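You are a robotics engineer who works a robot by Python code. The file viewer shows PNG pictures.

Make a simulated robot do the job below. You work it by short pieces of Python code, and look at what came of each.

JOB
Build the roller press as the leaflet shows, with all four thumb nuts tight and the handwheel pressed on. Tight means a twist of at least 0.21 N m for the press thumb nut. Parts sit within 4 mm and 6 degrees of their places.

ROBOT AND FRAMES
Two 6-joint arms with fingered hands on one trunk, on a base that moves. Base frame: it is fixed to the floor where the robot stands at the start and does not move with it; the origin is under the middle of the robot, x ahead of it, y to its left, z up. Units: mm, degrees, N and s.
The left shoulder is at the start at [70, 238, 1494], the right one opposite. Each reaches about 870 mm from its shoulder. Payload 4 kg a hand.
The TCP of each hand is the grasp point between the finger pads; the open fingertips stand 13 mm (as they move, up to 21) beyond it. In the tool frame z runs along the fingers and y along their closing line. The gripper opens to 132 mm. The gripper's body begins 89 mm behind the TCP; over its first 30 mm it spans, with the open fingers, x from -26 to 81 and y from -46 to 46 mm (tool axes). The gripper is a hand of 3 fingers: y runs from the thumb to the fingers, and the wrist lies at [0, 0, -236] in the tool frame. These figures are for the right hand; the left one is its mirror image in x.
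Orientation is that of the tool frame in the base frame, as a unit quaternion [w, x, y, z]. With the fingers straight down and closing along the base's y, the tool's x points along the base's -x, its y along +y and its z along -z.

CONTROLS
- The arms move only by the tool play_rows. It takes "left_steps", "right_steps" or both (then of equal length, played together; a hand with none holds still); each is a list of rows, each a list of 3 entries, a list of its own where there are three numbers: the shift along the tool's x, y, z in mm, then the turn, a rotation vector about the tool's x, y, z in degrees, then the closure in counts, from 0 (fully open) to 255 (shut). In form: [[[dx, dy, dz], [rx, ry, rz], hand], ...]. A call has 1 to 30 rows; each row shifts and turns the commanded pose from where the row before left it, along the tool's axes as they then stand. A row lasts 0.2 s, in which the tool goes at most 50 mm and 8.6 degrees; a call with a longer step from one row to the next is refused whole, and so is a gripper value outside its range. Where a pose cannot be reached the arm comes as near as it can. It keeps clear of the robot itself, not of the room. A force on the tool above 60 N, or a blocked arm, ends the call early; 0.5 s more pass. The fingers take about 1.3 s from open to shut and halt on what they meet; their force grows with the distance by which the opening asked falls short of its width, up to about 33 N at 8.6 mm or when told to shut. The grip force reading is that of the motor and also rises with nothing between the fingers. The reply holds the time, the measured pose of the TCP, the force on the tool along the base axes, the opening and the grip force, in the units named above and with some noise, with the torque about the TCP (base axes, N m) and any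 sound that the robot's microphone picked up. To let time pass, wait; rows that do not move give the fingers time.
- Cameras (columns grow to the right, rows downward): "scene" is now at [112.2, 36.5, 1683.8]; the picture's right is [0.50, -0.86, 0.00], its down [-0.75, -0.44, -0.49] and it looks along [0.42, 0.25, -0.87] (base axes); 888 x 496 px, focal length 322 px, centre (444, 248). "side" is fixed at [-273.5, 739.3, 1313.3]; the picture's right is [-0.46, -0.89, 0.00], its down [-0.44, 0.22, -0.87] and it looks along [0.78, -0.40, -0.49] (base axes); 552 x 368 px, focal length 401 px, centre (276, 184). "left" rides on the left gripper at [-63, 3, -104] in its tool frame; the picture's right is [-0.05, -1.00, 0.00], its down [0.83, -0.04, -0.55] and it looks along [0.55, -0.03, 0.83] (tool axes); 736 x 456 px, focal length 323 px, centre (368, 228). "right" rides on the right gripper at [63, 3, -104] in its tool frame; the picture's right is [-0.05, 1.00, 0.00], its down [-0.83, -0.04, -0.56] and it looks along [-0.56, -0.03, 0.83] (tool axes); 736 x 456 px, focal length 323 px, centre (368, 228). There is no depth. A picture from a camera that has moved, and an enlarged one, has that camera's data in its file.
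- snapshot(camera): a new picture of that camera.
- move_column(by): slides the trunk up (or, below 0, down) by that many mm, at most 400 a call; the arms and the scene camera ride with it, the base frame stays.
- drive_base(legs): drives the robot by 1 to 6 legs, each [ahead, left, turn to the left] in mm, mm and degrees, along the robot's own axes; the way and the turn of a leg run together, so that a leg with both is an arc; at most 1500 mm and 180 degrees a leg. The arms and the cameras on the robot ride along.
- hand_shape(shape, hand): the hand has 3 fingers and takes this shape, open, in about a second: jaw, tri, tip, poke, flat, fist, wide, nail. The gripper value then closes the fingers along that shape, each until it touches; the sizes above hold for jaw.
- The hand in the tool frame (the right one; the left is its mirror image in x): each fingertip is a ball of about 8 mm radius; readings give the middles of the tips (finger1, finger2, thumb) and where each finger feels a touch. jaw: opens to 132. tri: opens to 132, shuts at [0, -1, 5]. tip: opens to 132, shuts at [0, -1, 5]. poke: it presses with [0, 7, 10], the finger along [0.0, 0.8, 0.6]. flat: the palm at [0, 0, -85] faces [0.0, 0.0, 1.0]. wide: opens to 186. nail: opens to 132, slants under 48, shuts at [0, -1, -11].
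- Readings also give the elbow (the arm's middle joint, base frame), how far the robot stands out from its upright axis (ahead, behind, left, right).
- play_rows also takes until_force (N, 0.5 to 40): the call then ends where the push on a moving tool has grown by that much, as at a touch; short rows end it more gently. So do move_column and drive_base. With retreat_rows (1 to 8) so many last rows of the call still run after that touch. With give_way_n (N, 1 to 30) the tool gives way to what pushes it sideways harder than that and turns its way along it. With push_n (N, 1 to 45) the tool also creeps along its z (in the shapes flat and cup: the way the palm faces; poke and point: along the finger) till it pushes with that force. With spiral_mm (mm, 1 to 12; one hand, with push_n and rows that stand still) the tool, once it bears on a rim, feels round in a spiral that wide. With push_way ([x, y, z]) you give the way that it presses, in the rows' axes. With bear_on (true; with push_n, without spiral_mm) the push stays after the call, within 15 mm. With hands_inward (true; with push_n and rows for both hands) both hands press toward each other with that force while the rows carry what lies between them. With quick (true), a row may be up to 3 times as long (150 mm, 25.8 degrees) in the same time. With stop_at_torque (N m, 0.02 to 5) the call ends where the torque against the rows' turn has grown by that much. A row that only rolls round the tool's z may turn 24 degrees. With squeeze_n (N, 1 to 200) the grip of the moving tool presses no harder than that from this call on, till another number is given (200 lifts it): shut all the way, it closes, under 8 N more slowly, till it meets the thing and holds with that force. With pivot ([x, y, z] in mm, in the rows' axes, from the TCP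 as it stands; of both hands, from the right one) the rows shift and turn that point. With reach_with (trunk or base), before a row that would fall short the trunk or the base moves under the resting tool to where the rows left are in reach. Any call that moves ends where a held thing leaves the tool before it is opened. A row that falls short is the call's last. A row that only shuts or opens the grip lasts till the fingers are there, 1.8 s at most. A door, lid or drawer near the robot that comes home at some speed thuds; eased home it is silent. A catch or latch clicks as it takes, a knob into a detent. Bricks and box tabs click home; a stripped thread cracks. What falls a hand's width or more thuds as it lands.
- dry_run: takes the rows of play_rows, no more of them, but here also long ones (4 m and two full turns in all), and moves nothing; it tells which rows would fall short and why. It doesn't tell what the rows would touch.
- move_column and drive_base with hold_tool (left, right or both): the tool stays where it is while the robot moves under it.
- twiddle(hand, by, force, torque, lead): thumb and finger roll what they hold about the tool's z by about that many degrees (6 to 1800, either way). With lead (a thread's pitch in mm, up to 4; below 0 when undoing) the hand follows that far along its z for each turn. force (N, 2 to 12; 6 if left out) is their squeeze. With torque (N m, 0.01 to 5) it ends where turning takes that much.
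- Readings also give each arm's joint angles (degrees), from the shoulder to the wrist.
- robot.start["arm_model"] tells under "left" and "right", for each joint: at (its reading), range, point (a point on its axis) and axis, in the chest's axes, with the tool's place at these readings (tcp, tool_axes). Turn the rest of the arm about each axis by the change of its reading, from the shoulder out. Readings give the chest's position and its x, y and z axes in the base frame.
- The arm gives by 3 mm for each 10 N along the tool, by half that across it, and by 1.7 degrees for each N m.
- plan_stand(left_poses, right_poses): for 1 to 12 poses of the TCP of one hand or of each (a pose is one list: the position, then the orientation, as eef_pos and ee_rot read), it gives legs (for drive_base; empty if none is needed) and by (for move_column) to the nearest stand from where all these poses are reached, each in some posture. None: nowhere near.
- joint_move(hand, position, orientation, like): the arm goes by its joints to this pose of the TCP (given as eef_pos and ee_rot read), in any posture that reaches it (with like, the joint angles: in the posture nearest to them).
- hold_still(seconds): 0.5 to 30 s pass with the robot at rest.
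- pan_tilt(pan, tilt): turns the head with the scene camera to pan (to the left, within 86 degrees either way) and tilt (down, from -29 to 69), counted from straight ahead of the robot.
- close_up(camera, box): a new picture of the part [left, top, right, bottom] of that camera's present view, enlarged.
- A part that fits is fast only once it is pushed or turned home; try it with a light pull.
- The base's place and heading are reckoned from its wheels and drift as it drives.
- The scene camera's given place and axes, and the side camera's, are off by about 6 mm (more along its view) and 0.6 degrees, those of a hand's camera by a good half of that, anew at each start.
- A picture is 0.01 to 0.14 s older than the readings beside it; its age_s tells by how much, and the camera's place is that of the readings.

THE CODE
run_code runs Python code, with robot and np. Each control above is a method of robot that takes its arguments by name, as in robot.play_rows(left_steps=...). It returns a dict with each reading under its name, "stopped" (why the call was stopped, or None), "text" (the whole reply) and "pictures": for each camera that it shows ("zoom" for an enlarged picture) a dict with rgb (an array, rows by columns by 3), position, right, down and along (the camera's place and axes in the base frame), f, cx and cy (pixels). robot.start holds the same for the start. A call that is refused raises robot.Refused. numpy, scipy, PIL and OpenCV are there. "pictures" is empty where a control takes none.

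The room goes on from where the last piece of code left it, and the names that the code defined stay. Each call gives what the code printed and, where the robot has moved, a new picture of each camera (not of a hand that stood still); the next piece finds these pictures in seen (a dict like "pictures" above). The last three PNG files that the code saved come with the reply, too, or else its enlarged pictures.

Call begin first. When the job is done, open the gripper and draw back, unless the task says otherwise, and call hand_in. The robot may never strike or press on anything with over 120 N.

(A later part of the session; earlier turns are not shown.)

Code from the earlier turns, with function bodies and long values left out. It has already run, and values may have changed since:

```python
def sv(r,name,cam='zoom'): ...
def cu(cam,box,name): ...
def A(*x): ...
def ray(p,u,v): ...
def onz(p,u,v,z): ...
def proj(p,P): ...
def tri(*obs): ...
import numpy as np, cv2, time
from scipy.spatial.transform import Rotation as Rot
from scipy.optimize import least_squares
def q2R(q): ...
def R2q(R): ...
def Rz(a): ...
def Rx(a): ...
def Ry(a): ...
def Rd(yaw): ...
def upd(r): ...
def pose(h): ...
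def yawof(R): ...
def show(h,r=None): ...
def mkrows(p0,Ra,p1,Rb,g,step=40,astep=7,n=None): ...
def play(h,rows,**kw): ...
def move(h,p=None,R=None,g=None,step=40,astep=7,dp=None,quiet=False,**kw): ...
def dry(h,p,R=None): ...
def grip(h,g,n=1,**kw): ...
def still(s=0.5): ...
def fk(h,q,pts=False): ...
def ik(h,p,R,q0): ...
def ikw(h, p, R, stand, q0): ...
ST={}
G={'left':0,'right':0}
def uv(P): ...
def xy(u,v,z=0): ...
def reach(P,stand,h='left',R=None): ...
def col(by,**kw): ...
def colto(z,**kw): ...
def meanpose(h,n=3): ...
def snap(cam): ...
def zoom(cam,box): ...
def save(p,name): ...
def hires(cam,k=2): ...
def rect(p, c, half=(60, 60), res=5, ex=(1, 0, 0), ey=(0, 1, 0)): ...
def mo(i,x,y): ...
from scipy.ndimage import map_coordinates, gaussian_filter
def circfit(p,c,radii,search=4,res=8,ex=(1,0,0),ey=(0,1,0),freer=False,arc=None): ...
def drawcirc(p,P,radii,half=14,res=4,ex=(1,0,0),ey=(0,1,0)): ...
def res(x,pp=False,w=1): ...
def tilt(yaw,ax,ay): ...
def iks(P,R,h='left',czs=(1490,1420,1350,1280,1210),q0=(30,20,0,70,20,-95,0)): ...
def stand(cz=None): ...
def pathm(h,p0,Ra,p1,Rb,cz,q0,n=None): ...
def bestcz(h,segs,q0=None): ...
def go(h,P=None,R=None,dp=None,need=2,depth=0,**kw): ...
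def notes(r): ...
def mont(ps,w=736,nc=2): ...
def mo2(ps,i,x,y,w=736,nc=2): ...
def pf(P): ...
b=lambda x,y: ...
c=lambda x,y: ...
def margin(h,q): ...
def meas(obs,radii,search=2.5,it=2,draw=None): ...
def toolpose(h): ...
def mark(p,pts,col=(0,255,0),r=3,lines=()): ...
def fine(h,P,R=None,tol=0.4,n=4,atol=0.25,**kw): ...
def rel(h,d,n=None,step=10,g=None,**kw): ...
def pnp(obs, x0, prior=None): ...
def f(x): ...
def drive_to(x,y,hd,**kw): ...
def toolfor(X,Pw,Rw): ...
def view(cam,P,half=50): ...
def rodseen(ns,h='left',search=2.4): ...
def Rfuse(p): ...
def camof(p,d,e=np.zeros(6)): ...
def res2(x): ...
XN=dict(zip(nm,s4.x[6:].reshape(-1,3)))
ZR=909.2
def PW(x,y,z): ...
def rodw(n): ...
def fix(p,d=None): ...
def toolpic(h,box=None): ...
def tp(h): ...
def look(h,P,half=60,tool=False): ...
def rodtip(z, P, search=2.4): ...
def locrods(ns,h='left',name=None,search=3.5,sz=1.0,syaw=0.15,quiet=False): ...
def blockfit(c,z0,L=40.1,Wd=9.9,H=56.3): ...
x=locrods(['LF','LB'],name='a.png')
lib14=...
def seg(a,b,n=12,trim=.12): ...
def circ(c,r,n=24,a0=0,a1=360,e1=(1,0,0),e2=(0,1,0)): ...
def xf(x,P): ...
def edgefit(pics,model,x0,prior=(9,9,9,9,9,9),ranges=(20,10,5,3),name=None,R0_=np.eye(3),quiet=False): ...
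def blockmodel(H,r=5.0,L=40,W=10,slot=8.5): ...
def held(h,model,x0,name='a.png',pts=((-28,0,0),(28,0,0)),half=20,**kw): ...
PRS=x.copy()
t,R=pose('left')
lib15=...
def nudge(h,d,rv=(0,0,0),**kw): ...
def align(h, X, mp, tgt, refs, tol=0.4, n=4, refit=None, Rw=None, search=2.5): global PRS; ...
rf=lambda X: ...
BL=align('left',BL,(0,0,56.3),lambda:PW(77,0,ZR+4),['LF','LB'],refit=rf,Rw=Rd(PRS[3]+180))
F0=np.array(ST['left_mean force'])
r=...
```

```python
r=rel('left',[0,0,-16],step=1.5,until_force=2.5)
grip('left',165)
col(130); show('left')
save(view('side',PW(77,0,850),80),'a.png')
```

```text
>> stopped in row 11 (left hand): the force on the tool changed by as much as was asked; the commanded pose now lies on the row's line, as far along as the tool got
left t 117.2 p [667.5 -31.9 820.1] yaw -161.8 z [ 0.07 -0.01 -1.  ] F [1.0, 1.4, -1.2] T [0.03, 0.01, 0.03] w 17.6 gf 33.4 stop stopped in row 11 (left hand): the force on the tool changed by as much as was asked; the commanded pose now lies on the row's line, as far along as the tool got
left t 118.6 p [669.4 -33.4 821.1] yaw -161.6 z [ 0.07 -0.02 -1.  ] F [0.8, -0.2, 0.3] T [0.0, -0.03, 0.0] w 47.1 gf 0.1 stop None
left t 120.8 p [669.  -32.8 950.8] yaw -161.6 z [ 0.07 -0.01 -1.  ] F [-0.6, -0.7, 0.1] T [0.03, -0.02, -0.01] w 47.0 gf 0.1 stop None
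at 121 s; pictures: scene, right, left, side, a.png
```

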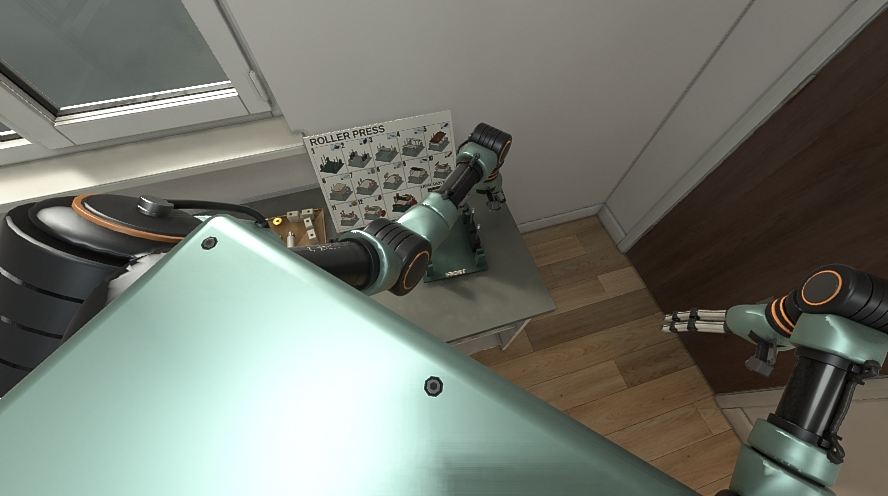

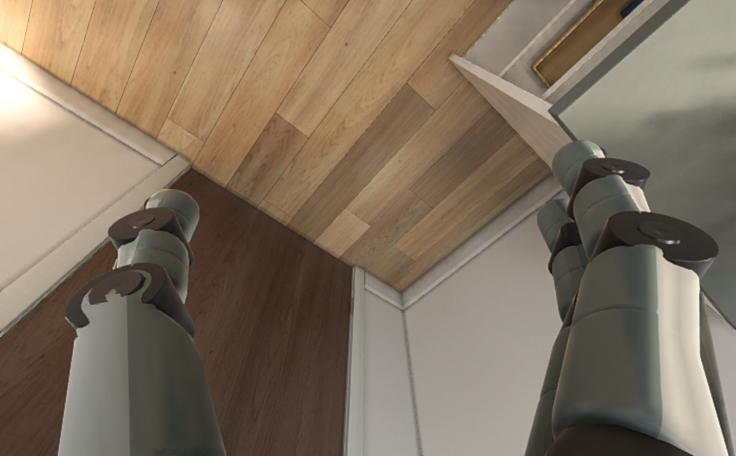

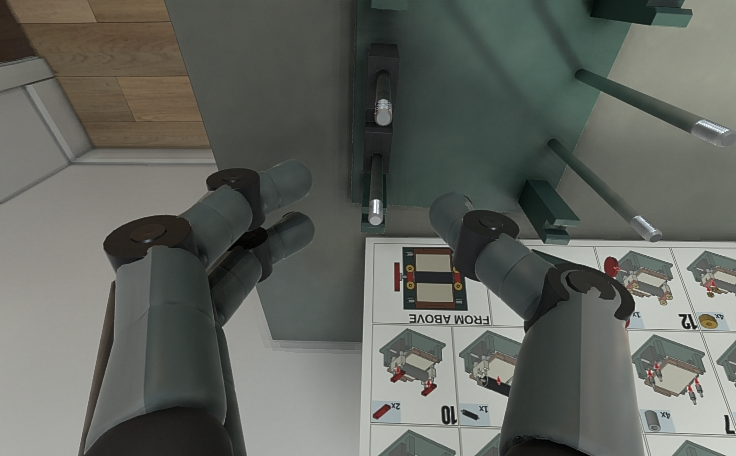

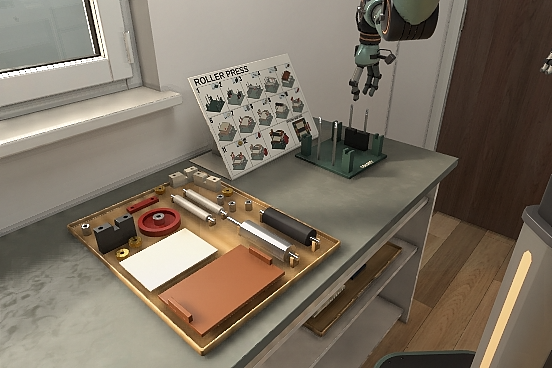

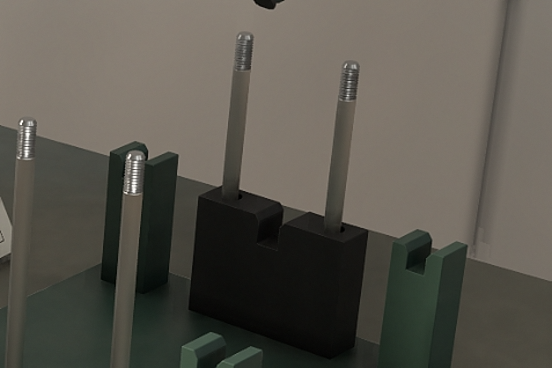

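```python
go('left',dp=[0,0,40])
B=(XN['b1a']+XN['b1b'])/2
for yw in(110,290): print(yw); iks(B+A(0,0,-22),Rd(yw),czs=(1350,1290,1230)); iks(B+A(0,0,45),Rd(yw),czs=(1420,1350,1290))
```

```text
left t 121.4 p [665.5 -30.9 992.8] yaw -161.9 z [ 0.07 -0.01 -1.  ] F [-0.5, 0.2, -0.5] T [-0.01, -0.02, 0.0] w 47.0 gf 0.1 stop None
110
   cz 1350 [ -1.  61.   0.  11.  85. -57. 147.] 23.5
   cz 1290 [ -1.  67.   0.  11.  86. -66. 146.] 5.4
   cz 1230 [-48.  82.   0.  34. 130. -60. 154.] 0.0
   cz 1420 [ -1.  61.   0.  11.  85. -57. 147.] 24.5
   cz 1350 [ -1.  67.   0.  11.  86. -67. 146.] 3.5
   cz 1290 [-61.  86.   0.  36. 145. -58. 151.] 0.0
290
   cz 1350 [ -1.  61.   0.  11.  85. -57. -33.] 23.4
   cz 1290 [ -1.  67.   0.  11.  86. -66. -34.] 5.3
   cz 1230 [-49.  82.   0.  34. 131. -60. -26.] 0.0
   cz 1420 [ -1.  61.   0.  11.  85. -57. -33.] 24.4
   cz 1350 [ -1.  67.   0.  11.  86. -67. -34.] 3.5
   cz 1290 [-62.  86.   0.  36. 146. -57. -29.] 0.0
at 121 s; pictures: scene, left, side
```

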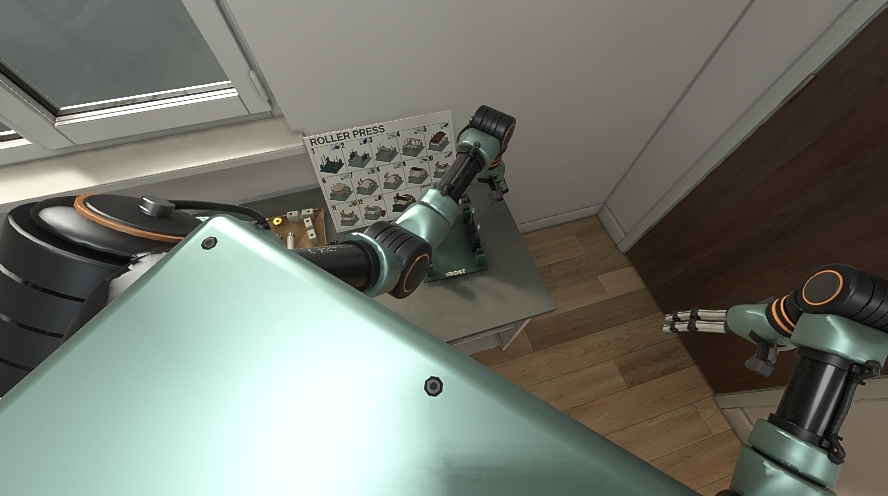

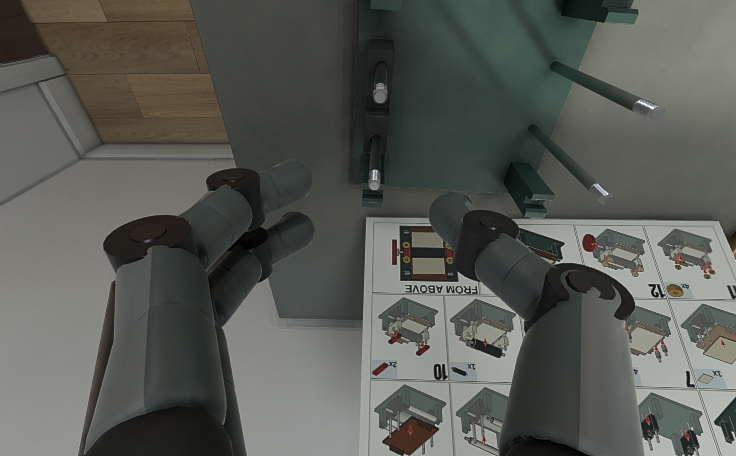

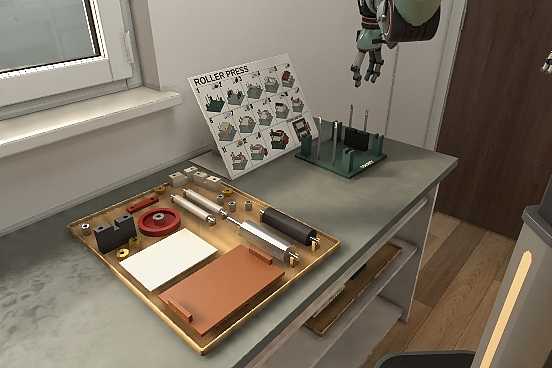

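```python
go('left',[580,260,1000],Rd(215))
drive_to(1,134,-17)
go('left',[520,600,930],Rd(260))
go('left',B+A(0,0,45),Rd(290)); print(ST['left_joint angles'],ST['chest position'])
z=look('left',B,50); 
hs=[circfit(z,XN[n],[4.95],search=6,freer=True) for n in('b1a','b1b')]; print(hs); save(mark(z,[h_[0] for h_ in hs]),'a.png')
```

```text
left t 124.1 p [582.3 258.8 997.4] yaw -145.0 z [-0.01  0.   -1.  ] F [0.6, -1.0, 0.2] T [0.03, -0.01, -0.05] w 47.0 gf 0.0 stop None
base [-2.6, 136.8, -17.0] None
left t 128.9 p [520.  598.9 930.7] yaw -99.8 z [ 0.  0. -1.] F [-0.3, 0.1, -0.3] T [-0.03, -0.01, 0.01] w 47.0 gf 0.1 stop None
  trunk -> 1400 margin 15
left t 132.0 p [504.7 730.5 867.3] yaw -70.2 z [ 0.   -0.01 -1.  ] F [-0.6, -0.2, 0.2] T [-0.03, -0.01, 0.04] w 47.0 gf 0.1 stop None
[2.8, 57.2, 0.0, 43.7, 64.5, -69.1, -4.0] [-0.5, 137.2, 1401.4]
[(array([513.32, 704.47, 825.21]), array([4.76]), np.float64(1.1050200294315031)), (array([494.34, 756.88, 825.21]), array([4.73]), np.float64(0.9926197754703012))]
at 132 s; pictures: scene, right, left, side, a.png
```

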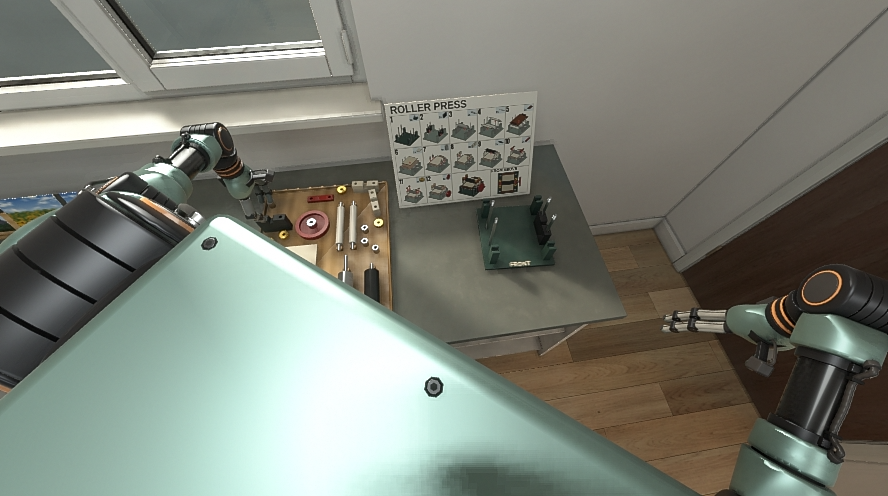

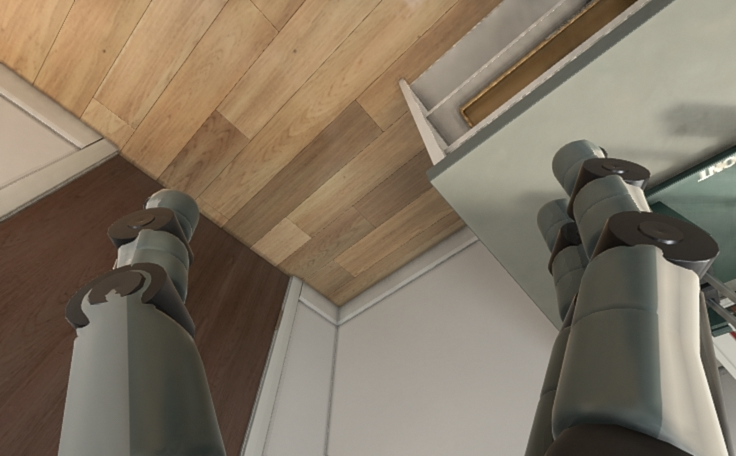

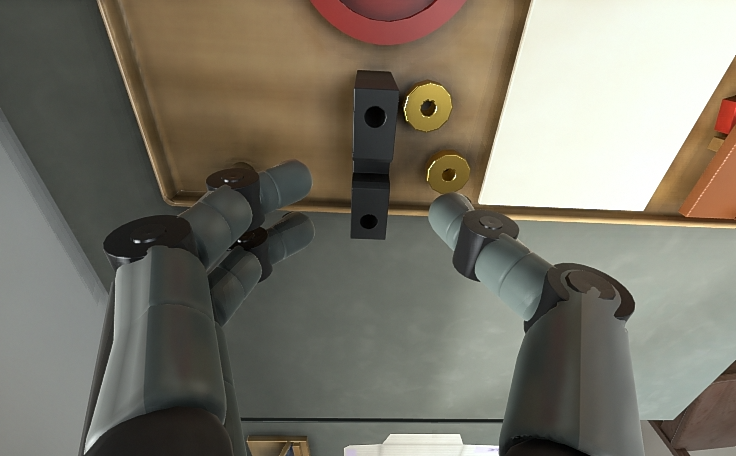

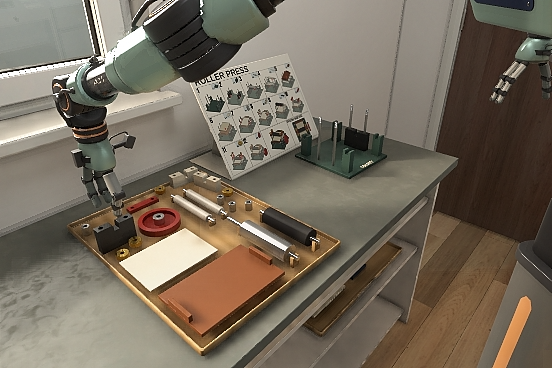

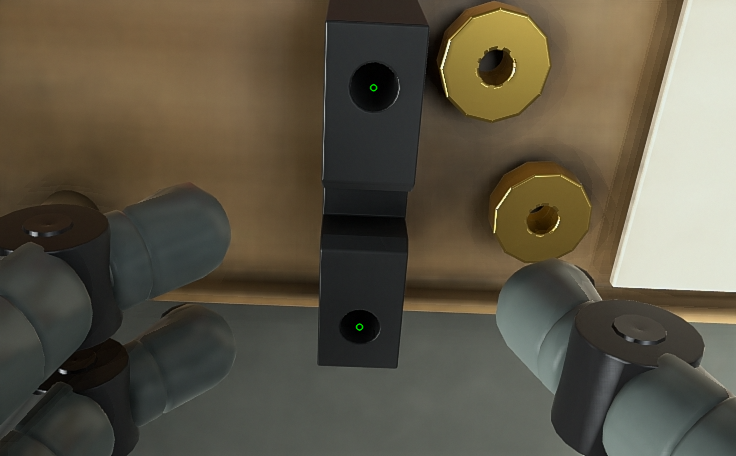

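```python
grip('left',176)
r=col(802.5-pose('left')[0][2],until_force=5); show('left')
r=grip('left',255,squeeze_n=25); print(ST['left_touch'])
col(50); col(150); show('left')
BL=held('left',blockmodel(56.3),[0,-.8,-22.5,0,0,0],pts=((-36,0,10),(24,0,0)),half=22,ranges=(40,20,10,5,3))
```

```text
left t 132.9 p [505.  730.6 867.4] yaw -70.2 z [ 0.   -0.01 -1.  ] F [0.2, 0.3, 0.5] T [0.04, -0.02, -0.04] w 39.8 gf 0.1 stop None
left t 137.5 p [504.5 730.1 804.1] yaw -70.2 z [ 0.   -0.01 -1.  ] F [0.4, 0.5, 0.0] T [0.03, -0.02, 0.02] w 40.6 gf 0.0 stop None
left t 139.2 p [505.9 730.6 802.8] yaw -70.0 z [-0.   -0.01 -1.  ] F [0.1, 0.6, 0.4] T [-0.01, 0.01, 0.04] w 18.5 gf 24.8 stop None
[[-11.8, 9.1, 4.6], [12.0, 9.0, 3.9], [-0.1, -11.5, 3.0]]
  >> right hand out of reach, approached as far as the arm can: row 1
left t 142.3 p [504.6 731.2 960.4] yaw -70.2 z [ 0. -0. -1.] F [0.3, -0.2, -1.0] T [-0.01, -0.01, -0.03] w 18.5 gf 25.1 stop None
fit [  1.4   -0.08 -22.05   1.48   0.07   0.07] med res 0.93 141
at 142 s; pictures: scene, right, left, side, a.png
```

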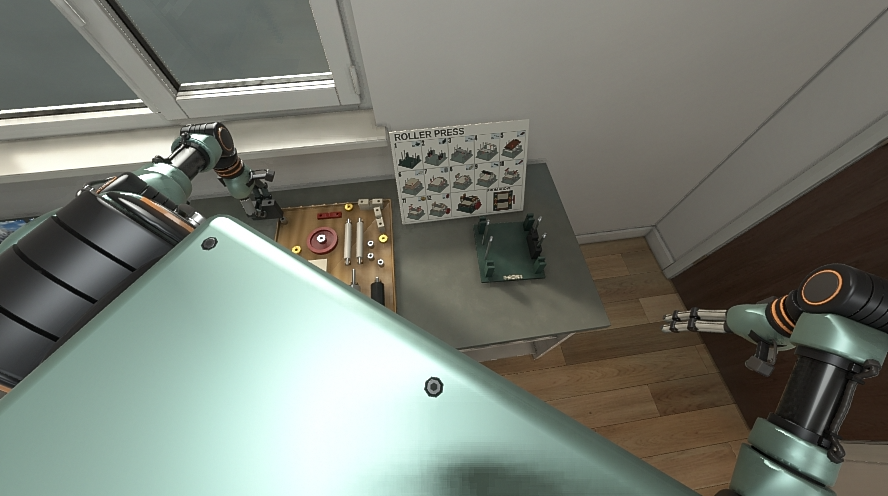

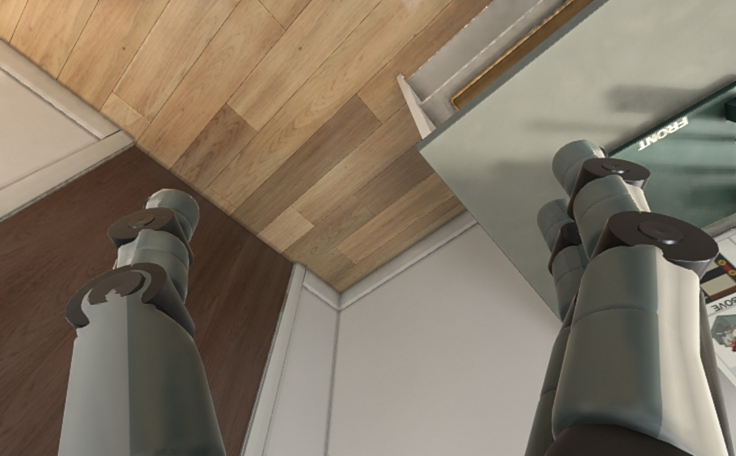

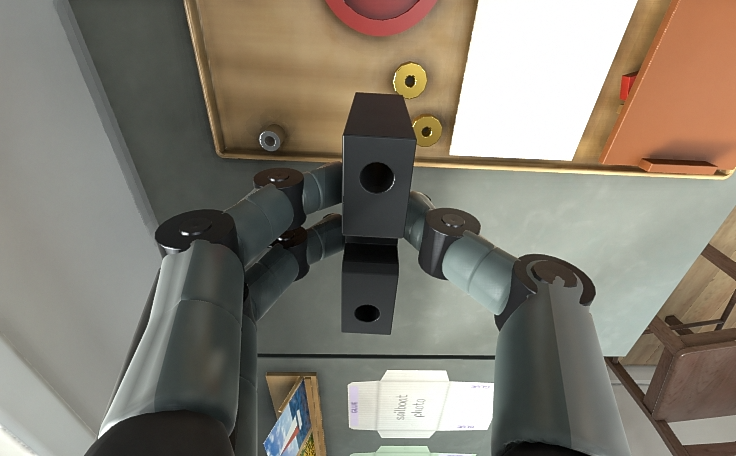

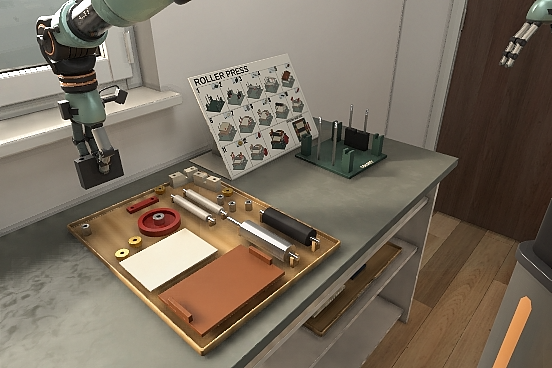

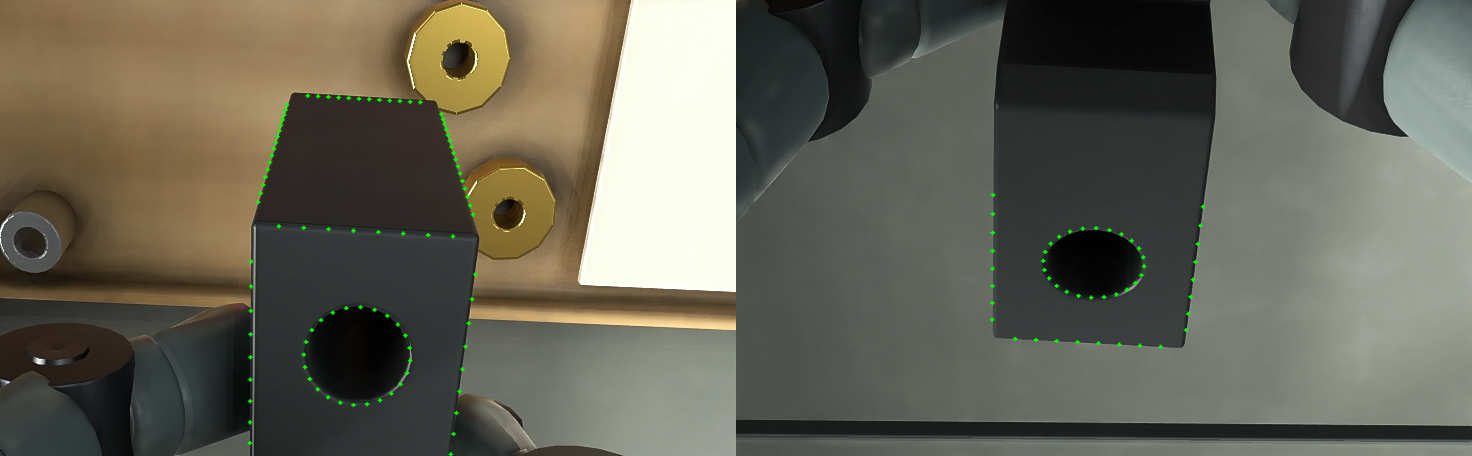

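```python
move('right',dp=[0,0,-25])
go('left',[530,600,1010],Rd(260)); go('left',[545,430,1020],Rd(215))
drive_to(37,39,-25)
go('left',PW(0,25,1000),Rd(198.2))
PRS=locrods(['LF','LB','RF','RB'],name='b.png',search=7,syaw=.5)
```

```text
right t 143.6 p [ 357.7 -314.5 1058.2] yaw -16.9 z [ 0.  0. -1.] F [0.2, 0.3, -1.0] T [0.02, -0.01, -0.01] w 132.1 gf 0.1 stop None
left t 145.4 p [ 532.4  600.3 1010.1] yaw -100.1 z [ 0.  0. -1.] F [0.4, -0.4, -1.2] T [0.0, 0.02, 0.0] w 18.2 gf 24.9 stop None
left t 147.3 p [ 543.3  428.8 1021.8] yaw -144.8 z [-0.01  0.   -1.  ] F [-0.1, 0.2, -1.8] T [-0.01, 0.01, 0.01] w 18.2 gf 25.5 stop None
base [37.5, 35.3, -24.8] None
left t 152.1 p [ 672.8   55.8 1000.8] yaw -161.9 z [ 0.  0. -1.] F [0.4, 1.1, -0.5] T [-0.01, -0.02, -0.02] w 17.9 gf 25.3 stop None
press [645.61  42.72 908.61  18.14] shift [-1.07 -2.35 -0.39 -0.09] res [ 0.2  0.1 -0.1 -0.  -0.3  0.3  0.2 -0.4 -0.4 -0.2]
at 152 s; pictures: scene, right, left, side, b.png
```

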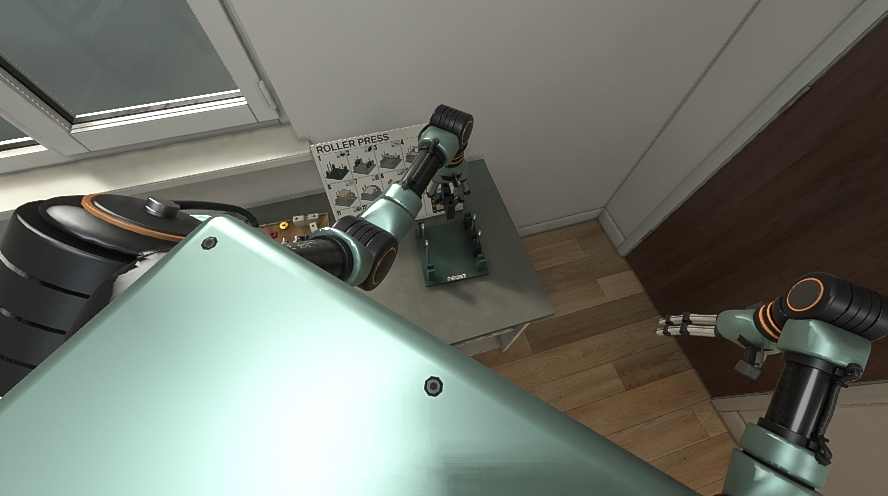

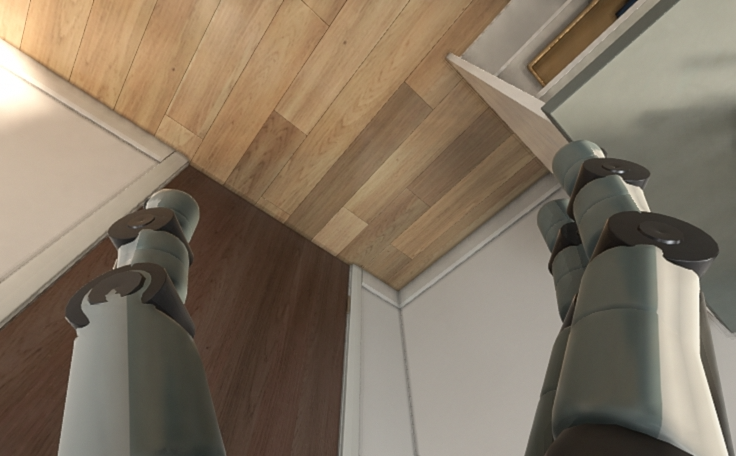

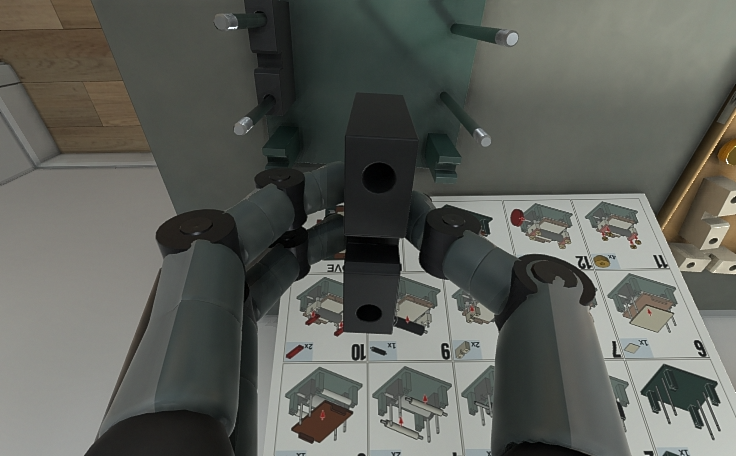

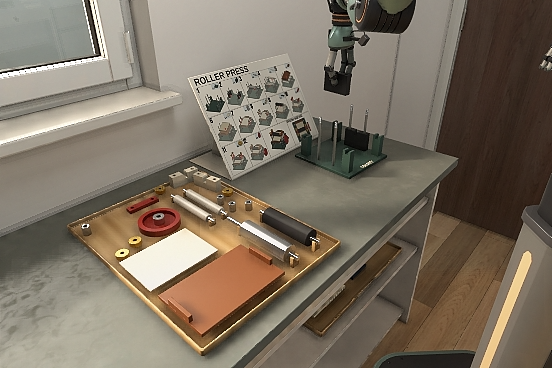

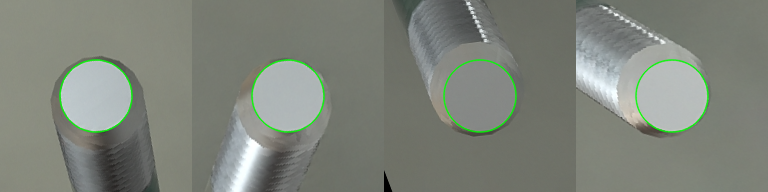

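```python
rf=lambda X: held('left',blockmodel(56.3),X,pts=((-36,0,10),(24,0,0)),half=22,quiet=True,name=None)
BL=rf(BL); print(BL)
PT,RT=toolfor(BL,PW(-77,0,ZR+56.3+5),Rd(PRS[3]+180))
go('left',PT+A(0,0,15),RT); fine('left',PT,RT,tol=1,n=2)
x=locrods(['RF','RB'],name='a.png')
```

```text
[  1.7   -0.72 -21.81   1.02  -0.18  -0.04]
left t 153.2 p [618.7 114.5 962.2] yaw -162.1 z [ 0.01 -0.02 -1.  ] F [-0.4, 1.0, -0.8] T [0.0, -0.03, 0.02] w 17.9 gf 24.3 stop None
left fine 2 at [620.7 115.1 947.5] err [ 0.28  0.76 -0.61] aerr 0.14 F [-0.9, -0.4, -0.9]
press [646.35  43.39 908.26  18.08] shift [ 0.75  0.67 -0.36 -0.06] res [-0.2  0.   0.2 -0.  -0.4 -0.4]
at 154 s; pictures: scene, left, side, a.png
```

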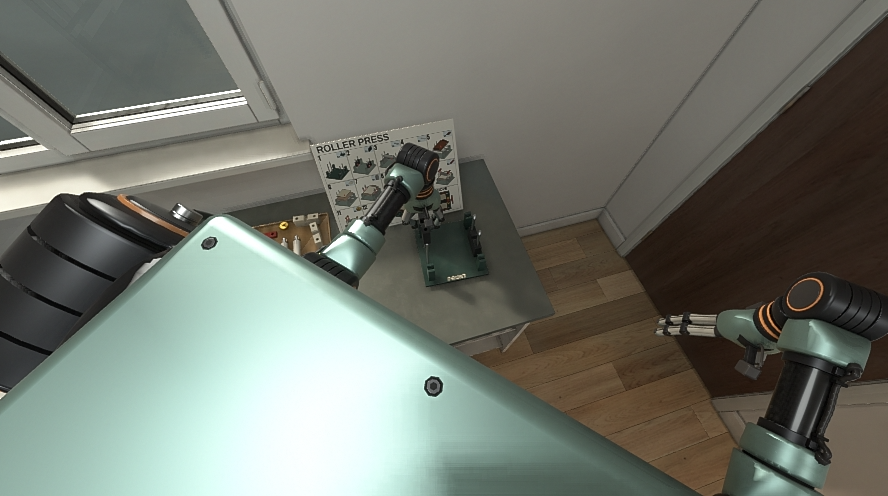

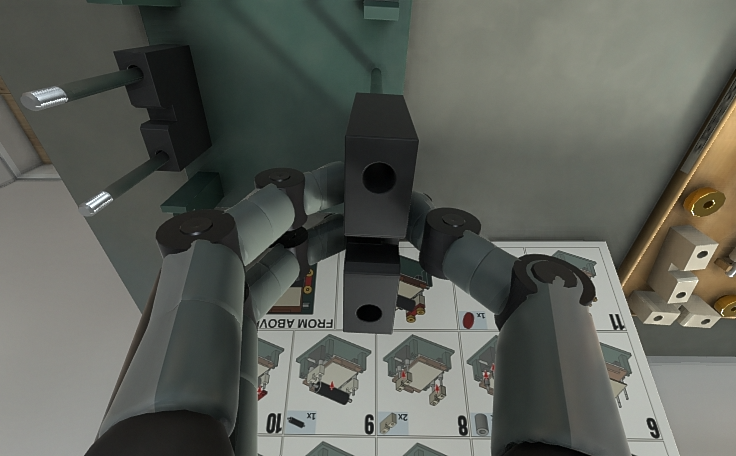

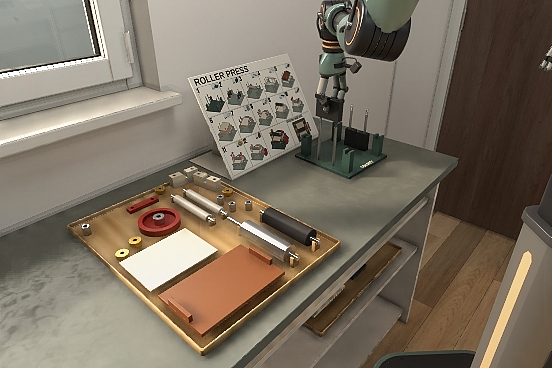

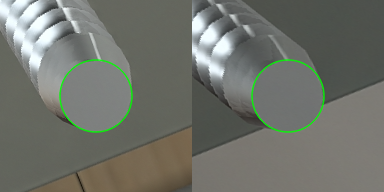

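```python
BL=align('left',BL,(0,0,56.3),lambda:PW(-77,0,ZR+4),['RF','RB'],refit=rf,Rw=Rd(PRS[3]+180),tol=0.7,n=2); print(BL)
r=col(-16,until_force=3); show('left')
if not r['stopped']:
    r=col(826-pose('left')[0][2],until_force=4); show('left')
save(view('side',PW(-77,0,850),80),'a.png')
```

```text
align 0 need [ 0.52 -0.12 -0.83] rot [-0.08  0.27  0.06] press [646.36  43.38 908.25  18.08]
[  1.5   -0.73 -21.9    1.08  -0.01  -0.02]
left t 155.9 p [620.3 115.5 932.3] yaw -161.9 z [ 0.01 -0.02 -1.  ] F [0.1, 1.4, -0.6] T [0.01, 0.01, 0.01] w 17.9 gf 25.0 stop None
left t 163.1 p [621.1 115.6 826.8] yaw -161.9 z [ 0.01 -0.02 -1.  ] F [1.2, -0.1, -1.4] T [0.0, 0.04, -0.03] w 17.9 gf 25.2 stop None
at 163 s; pictures: scene, right, left, side, a.png
```

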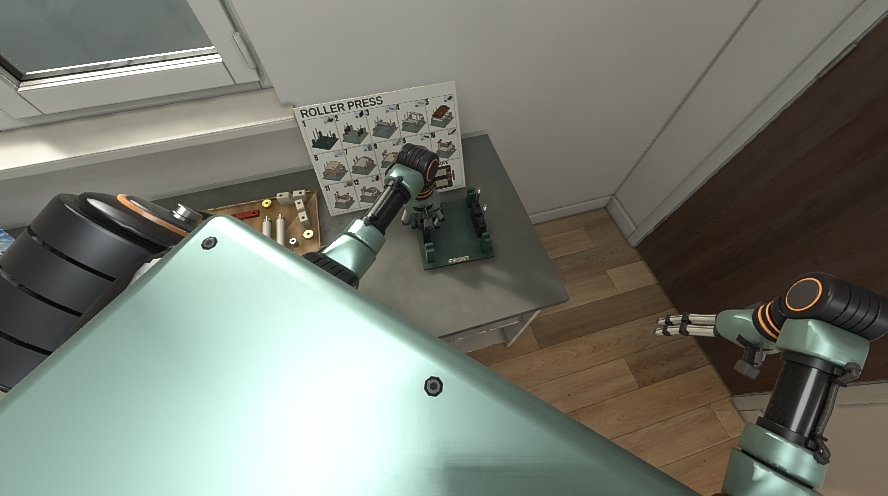

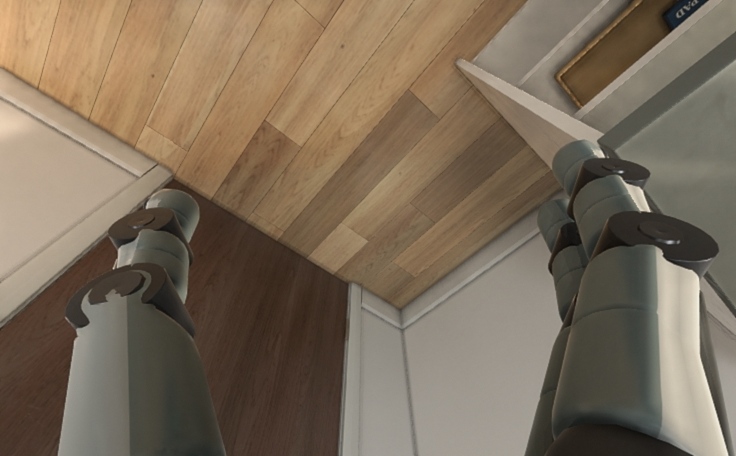

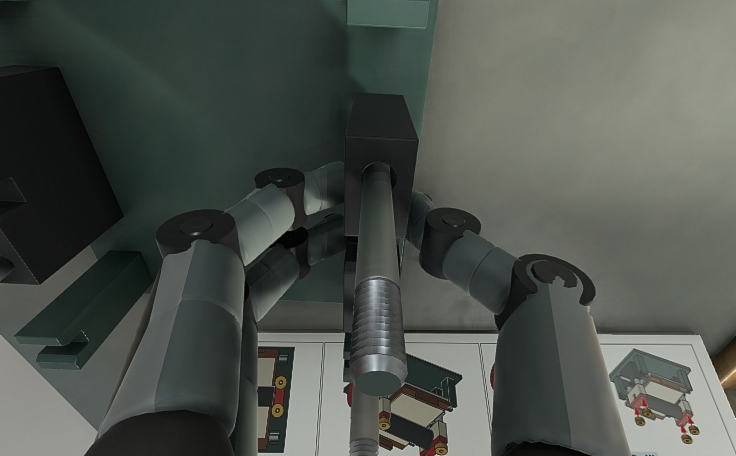

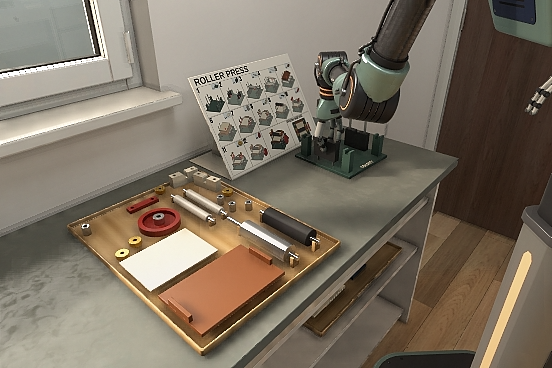

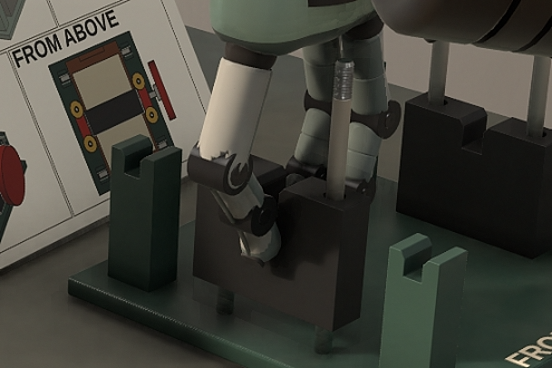

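```python
print(ST['left_elbow'])
r=rel('left',[0,0,-18],step=1.5,until_force=2.5)
save(view('side',PW(-77,0,850),80),'b.png')
grip('left',165)
col(150); show('left')
save(view('side',PW(-77,0,850),80),'a.png')
```

```text
[320.0, 235.2, 1072.1]
  >> stopped in row 12 (left hand): the force on the tool changed by as much as was asked; the commanded pose now lies on the row's line, as far along as the tool got
left t 165.9 p [621.8 114.1 810.4] yaw -162.1 z [ 0.01 -0.02 -1.  ] F [0.5, 1.1, -0.9] T [-0.08, 0.11, -0.01] w 17.9 gf 24.8 stop stopped in row 12 (left hand): the force on the tool changed by as much as was asked; the commanded pose now lies on the row's line, as far along as the tool got
left t 167.1 p [622.  113.7 810.7] yaw -162.1 z [ 0.01 -0.02 -1.  ] F [0.5, 0.6, 0.8] T [-0.07, 0.12, 0.04] w 46.8 gf 0.1 stop None
  >> right hand out of reach, approached as far as the arm can: row 1
left t 169.2 p [621.1 113.3 930.4] yaw -161.9 z [ 0.01 -0.02 -1.  ] F [0.3, -0.1, 0.7] T [0.01, -0.01, 0.0] w 47.2 gf 0.0 stop None
at 169 s; pictures: scene, right, left, side, b.png, a.png
```

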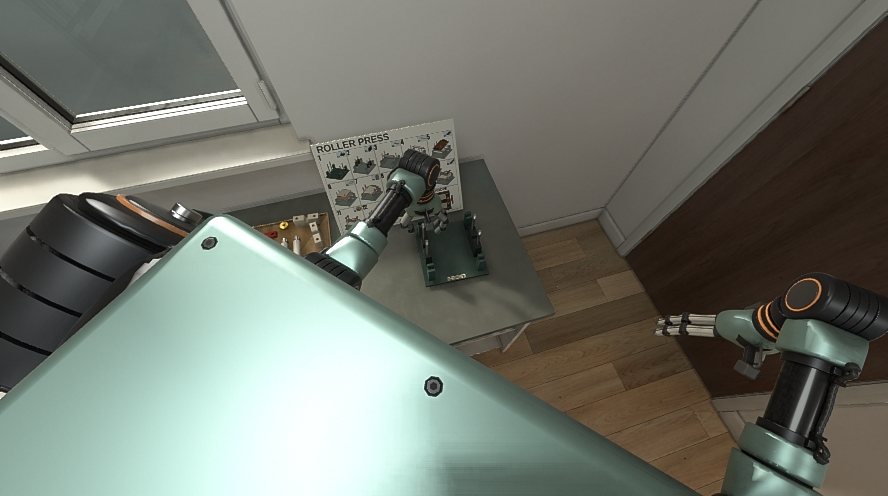

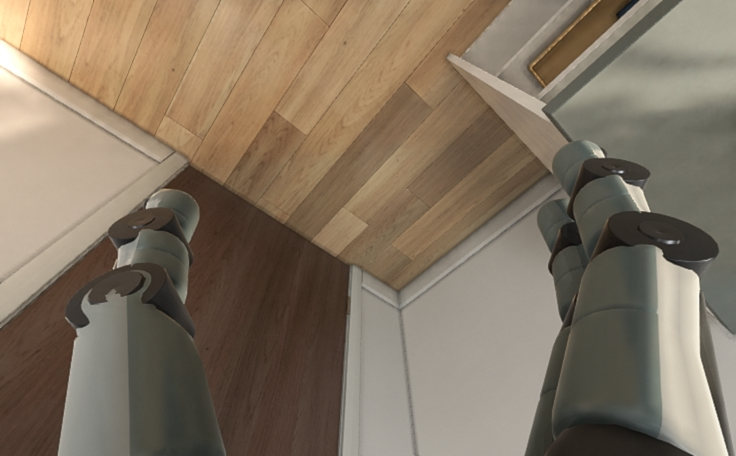

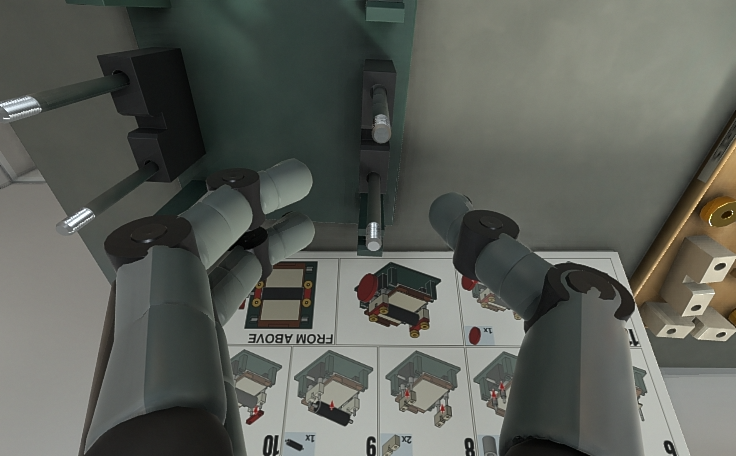

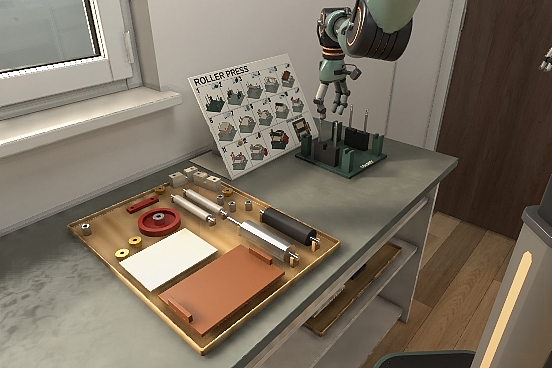

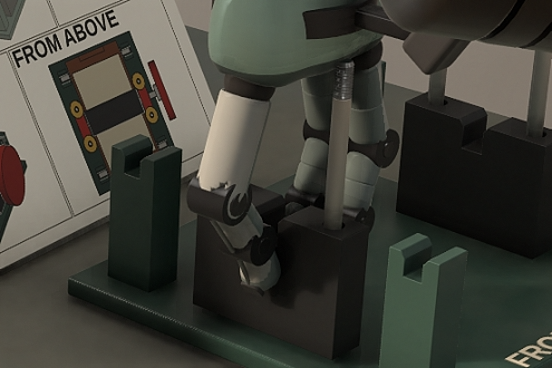

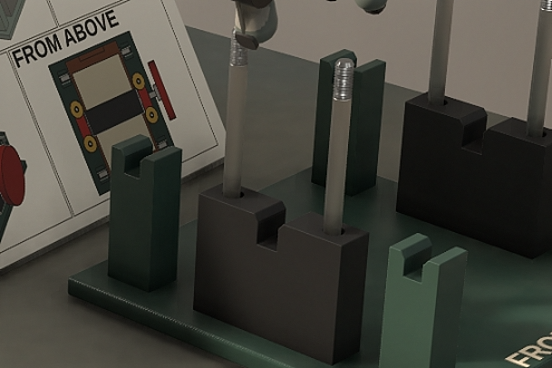

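```python
go('left',dp=[0,0,50]); grip('left',0)
print(dry('left',[400,440,930],Rd(201)))
go('left',[480,380,970],Rd(201))
rs=[]
for P,R in [([370,450,900],Rd(201)),([400,440,900],Rd(140))]:
    go('left',P,R); rs.append(fix(hires('left',2))); print(ST['left_joint angles'])
save(rs[0],'a.png'); save(rs[1],'b.png')
```

```text
left t 170.0 p [622.7 115.3 979.8] yaw -161.9 z [ 0.01 -0.02 -1.  ] F [-0.1, 0.1, -0.8] T [-0.03, -0.01, 0.01] w 47.2 gf 0.0 stop None
left t 171.1 p [622.9 115.2 979.8] yaw -161.9 z [ 0.01 -0.02 -1.  ] F [-0.5, 1.4, -0.1] T [-0.04, -0.02, -0.04] w 131.5 gf 0.0 stop None
left hand would fall short: row 7 (row 7: joint 1 at its end (1 is at the shoulder); short by 30.0 mm and 0.0 degrees; no clear posture reaches the last pose from here; it does with the base 0.0 mm ahead and 100.0 to the left; it does with the tool turned by [14.0, 5.0, 0.0] degrees about the base axes; with reach_with the robot looks for a place from which the rows are in reach)
left fingertips at the last pose, as now bent (base frame): [[413.0, 366.0, 927.0], [436.0, 374.0, 926.0], [372.0, 510.0, 928.0]]
Traceback (most recent call last):
  File "code48", line 4, in <module>
    go('left',[480,380,970],Rd(201))
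    ~~^^^^^^^^^^^^^^^^^^^^^^^^^^^^^^
RuntimeError: no trunk height [480. 380. 970.] (np.float64(-7.4), np.float64(-3.099999999999909), np.int64(1490))
at 171 s; pictures: scene, left, side
```

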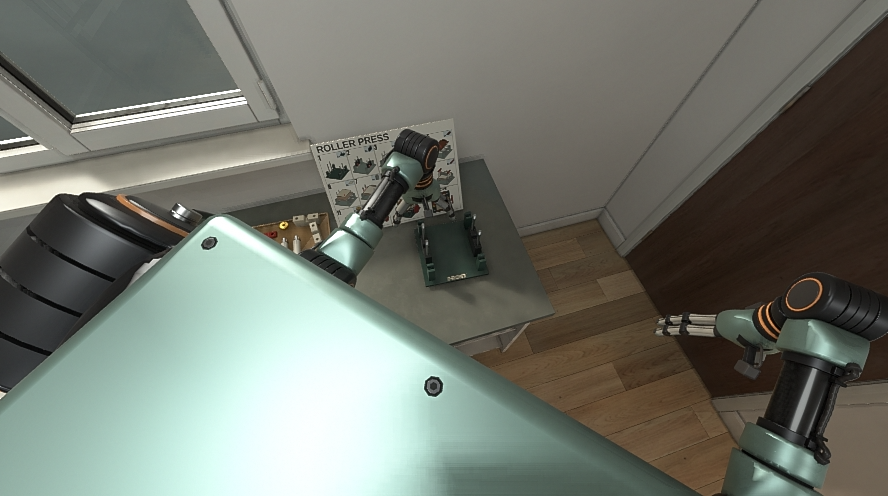

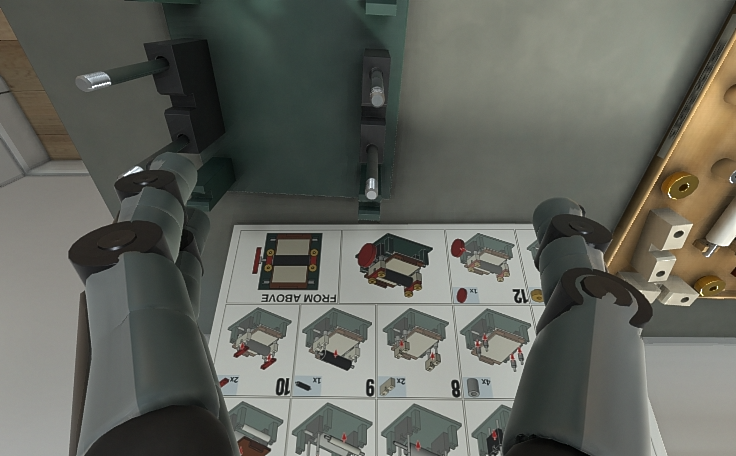

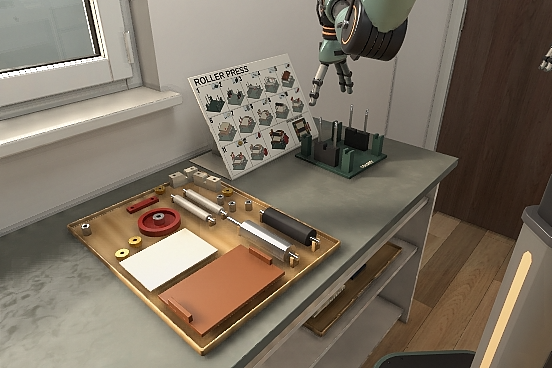

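```python
go('left',[600,170,990],Rd(190))
drive_to(-8,158,-5); show('left')
rs=[]
for P,R in [([370,450,900],Rd(201)),([400,440,900],Rd(140))]:
    go('left',P,R); rs.append(fix(hires('left',2))); print(ST['left_joint angles'])
save(rs[0],'a.png'); save(rs[1],'b.png')
```

```text
left t 172.8 p [599.4 169.8 990.8] yaw -170.4 z [-0.  0. -1.] F [0.4, -0.2, -0.3] T [0.01, 0.01, 0.0] w 131.9 gf 0.0 stop None
base [-7.4, 162.2, -4.6] None
left t 175.5 p [479.1 475.7 991.3] yaw -150.6 z [-0.  0. -1.] F [0.7, 0.5, 0.3] T [0.01, -0.01, 0.0] w 131.9 gf 0.1 stop None
left t 176.8 p [370.2 451.4 902.2] yaw -158.9 z [ 0.  0. -1.] F [0.7, 0.5, 1.1] T [-0.03, -0.03, 0.0] w 131.9 gf 0.0 stop None
[-12.2, 15.8, 0.0, 99.2, 15.5, -86.6, -61.5]
left t 179.9 p [400.  439.8 898. ] yaw 140.0 z [-0. -0. -1.] F [-0.1, 0.1, 0.5] T [0.01, -0.03, 0.03] w 131.9 gf 0.1 stop None
[-6.2, 12.8, 0.0, 93.6, 12.8, -87.3, -124.4]
at 180 s; pictures: scene, right, left, side, a.png, b.png
```

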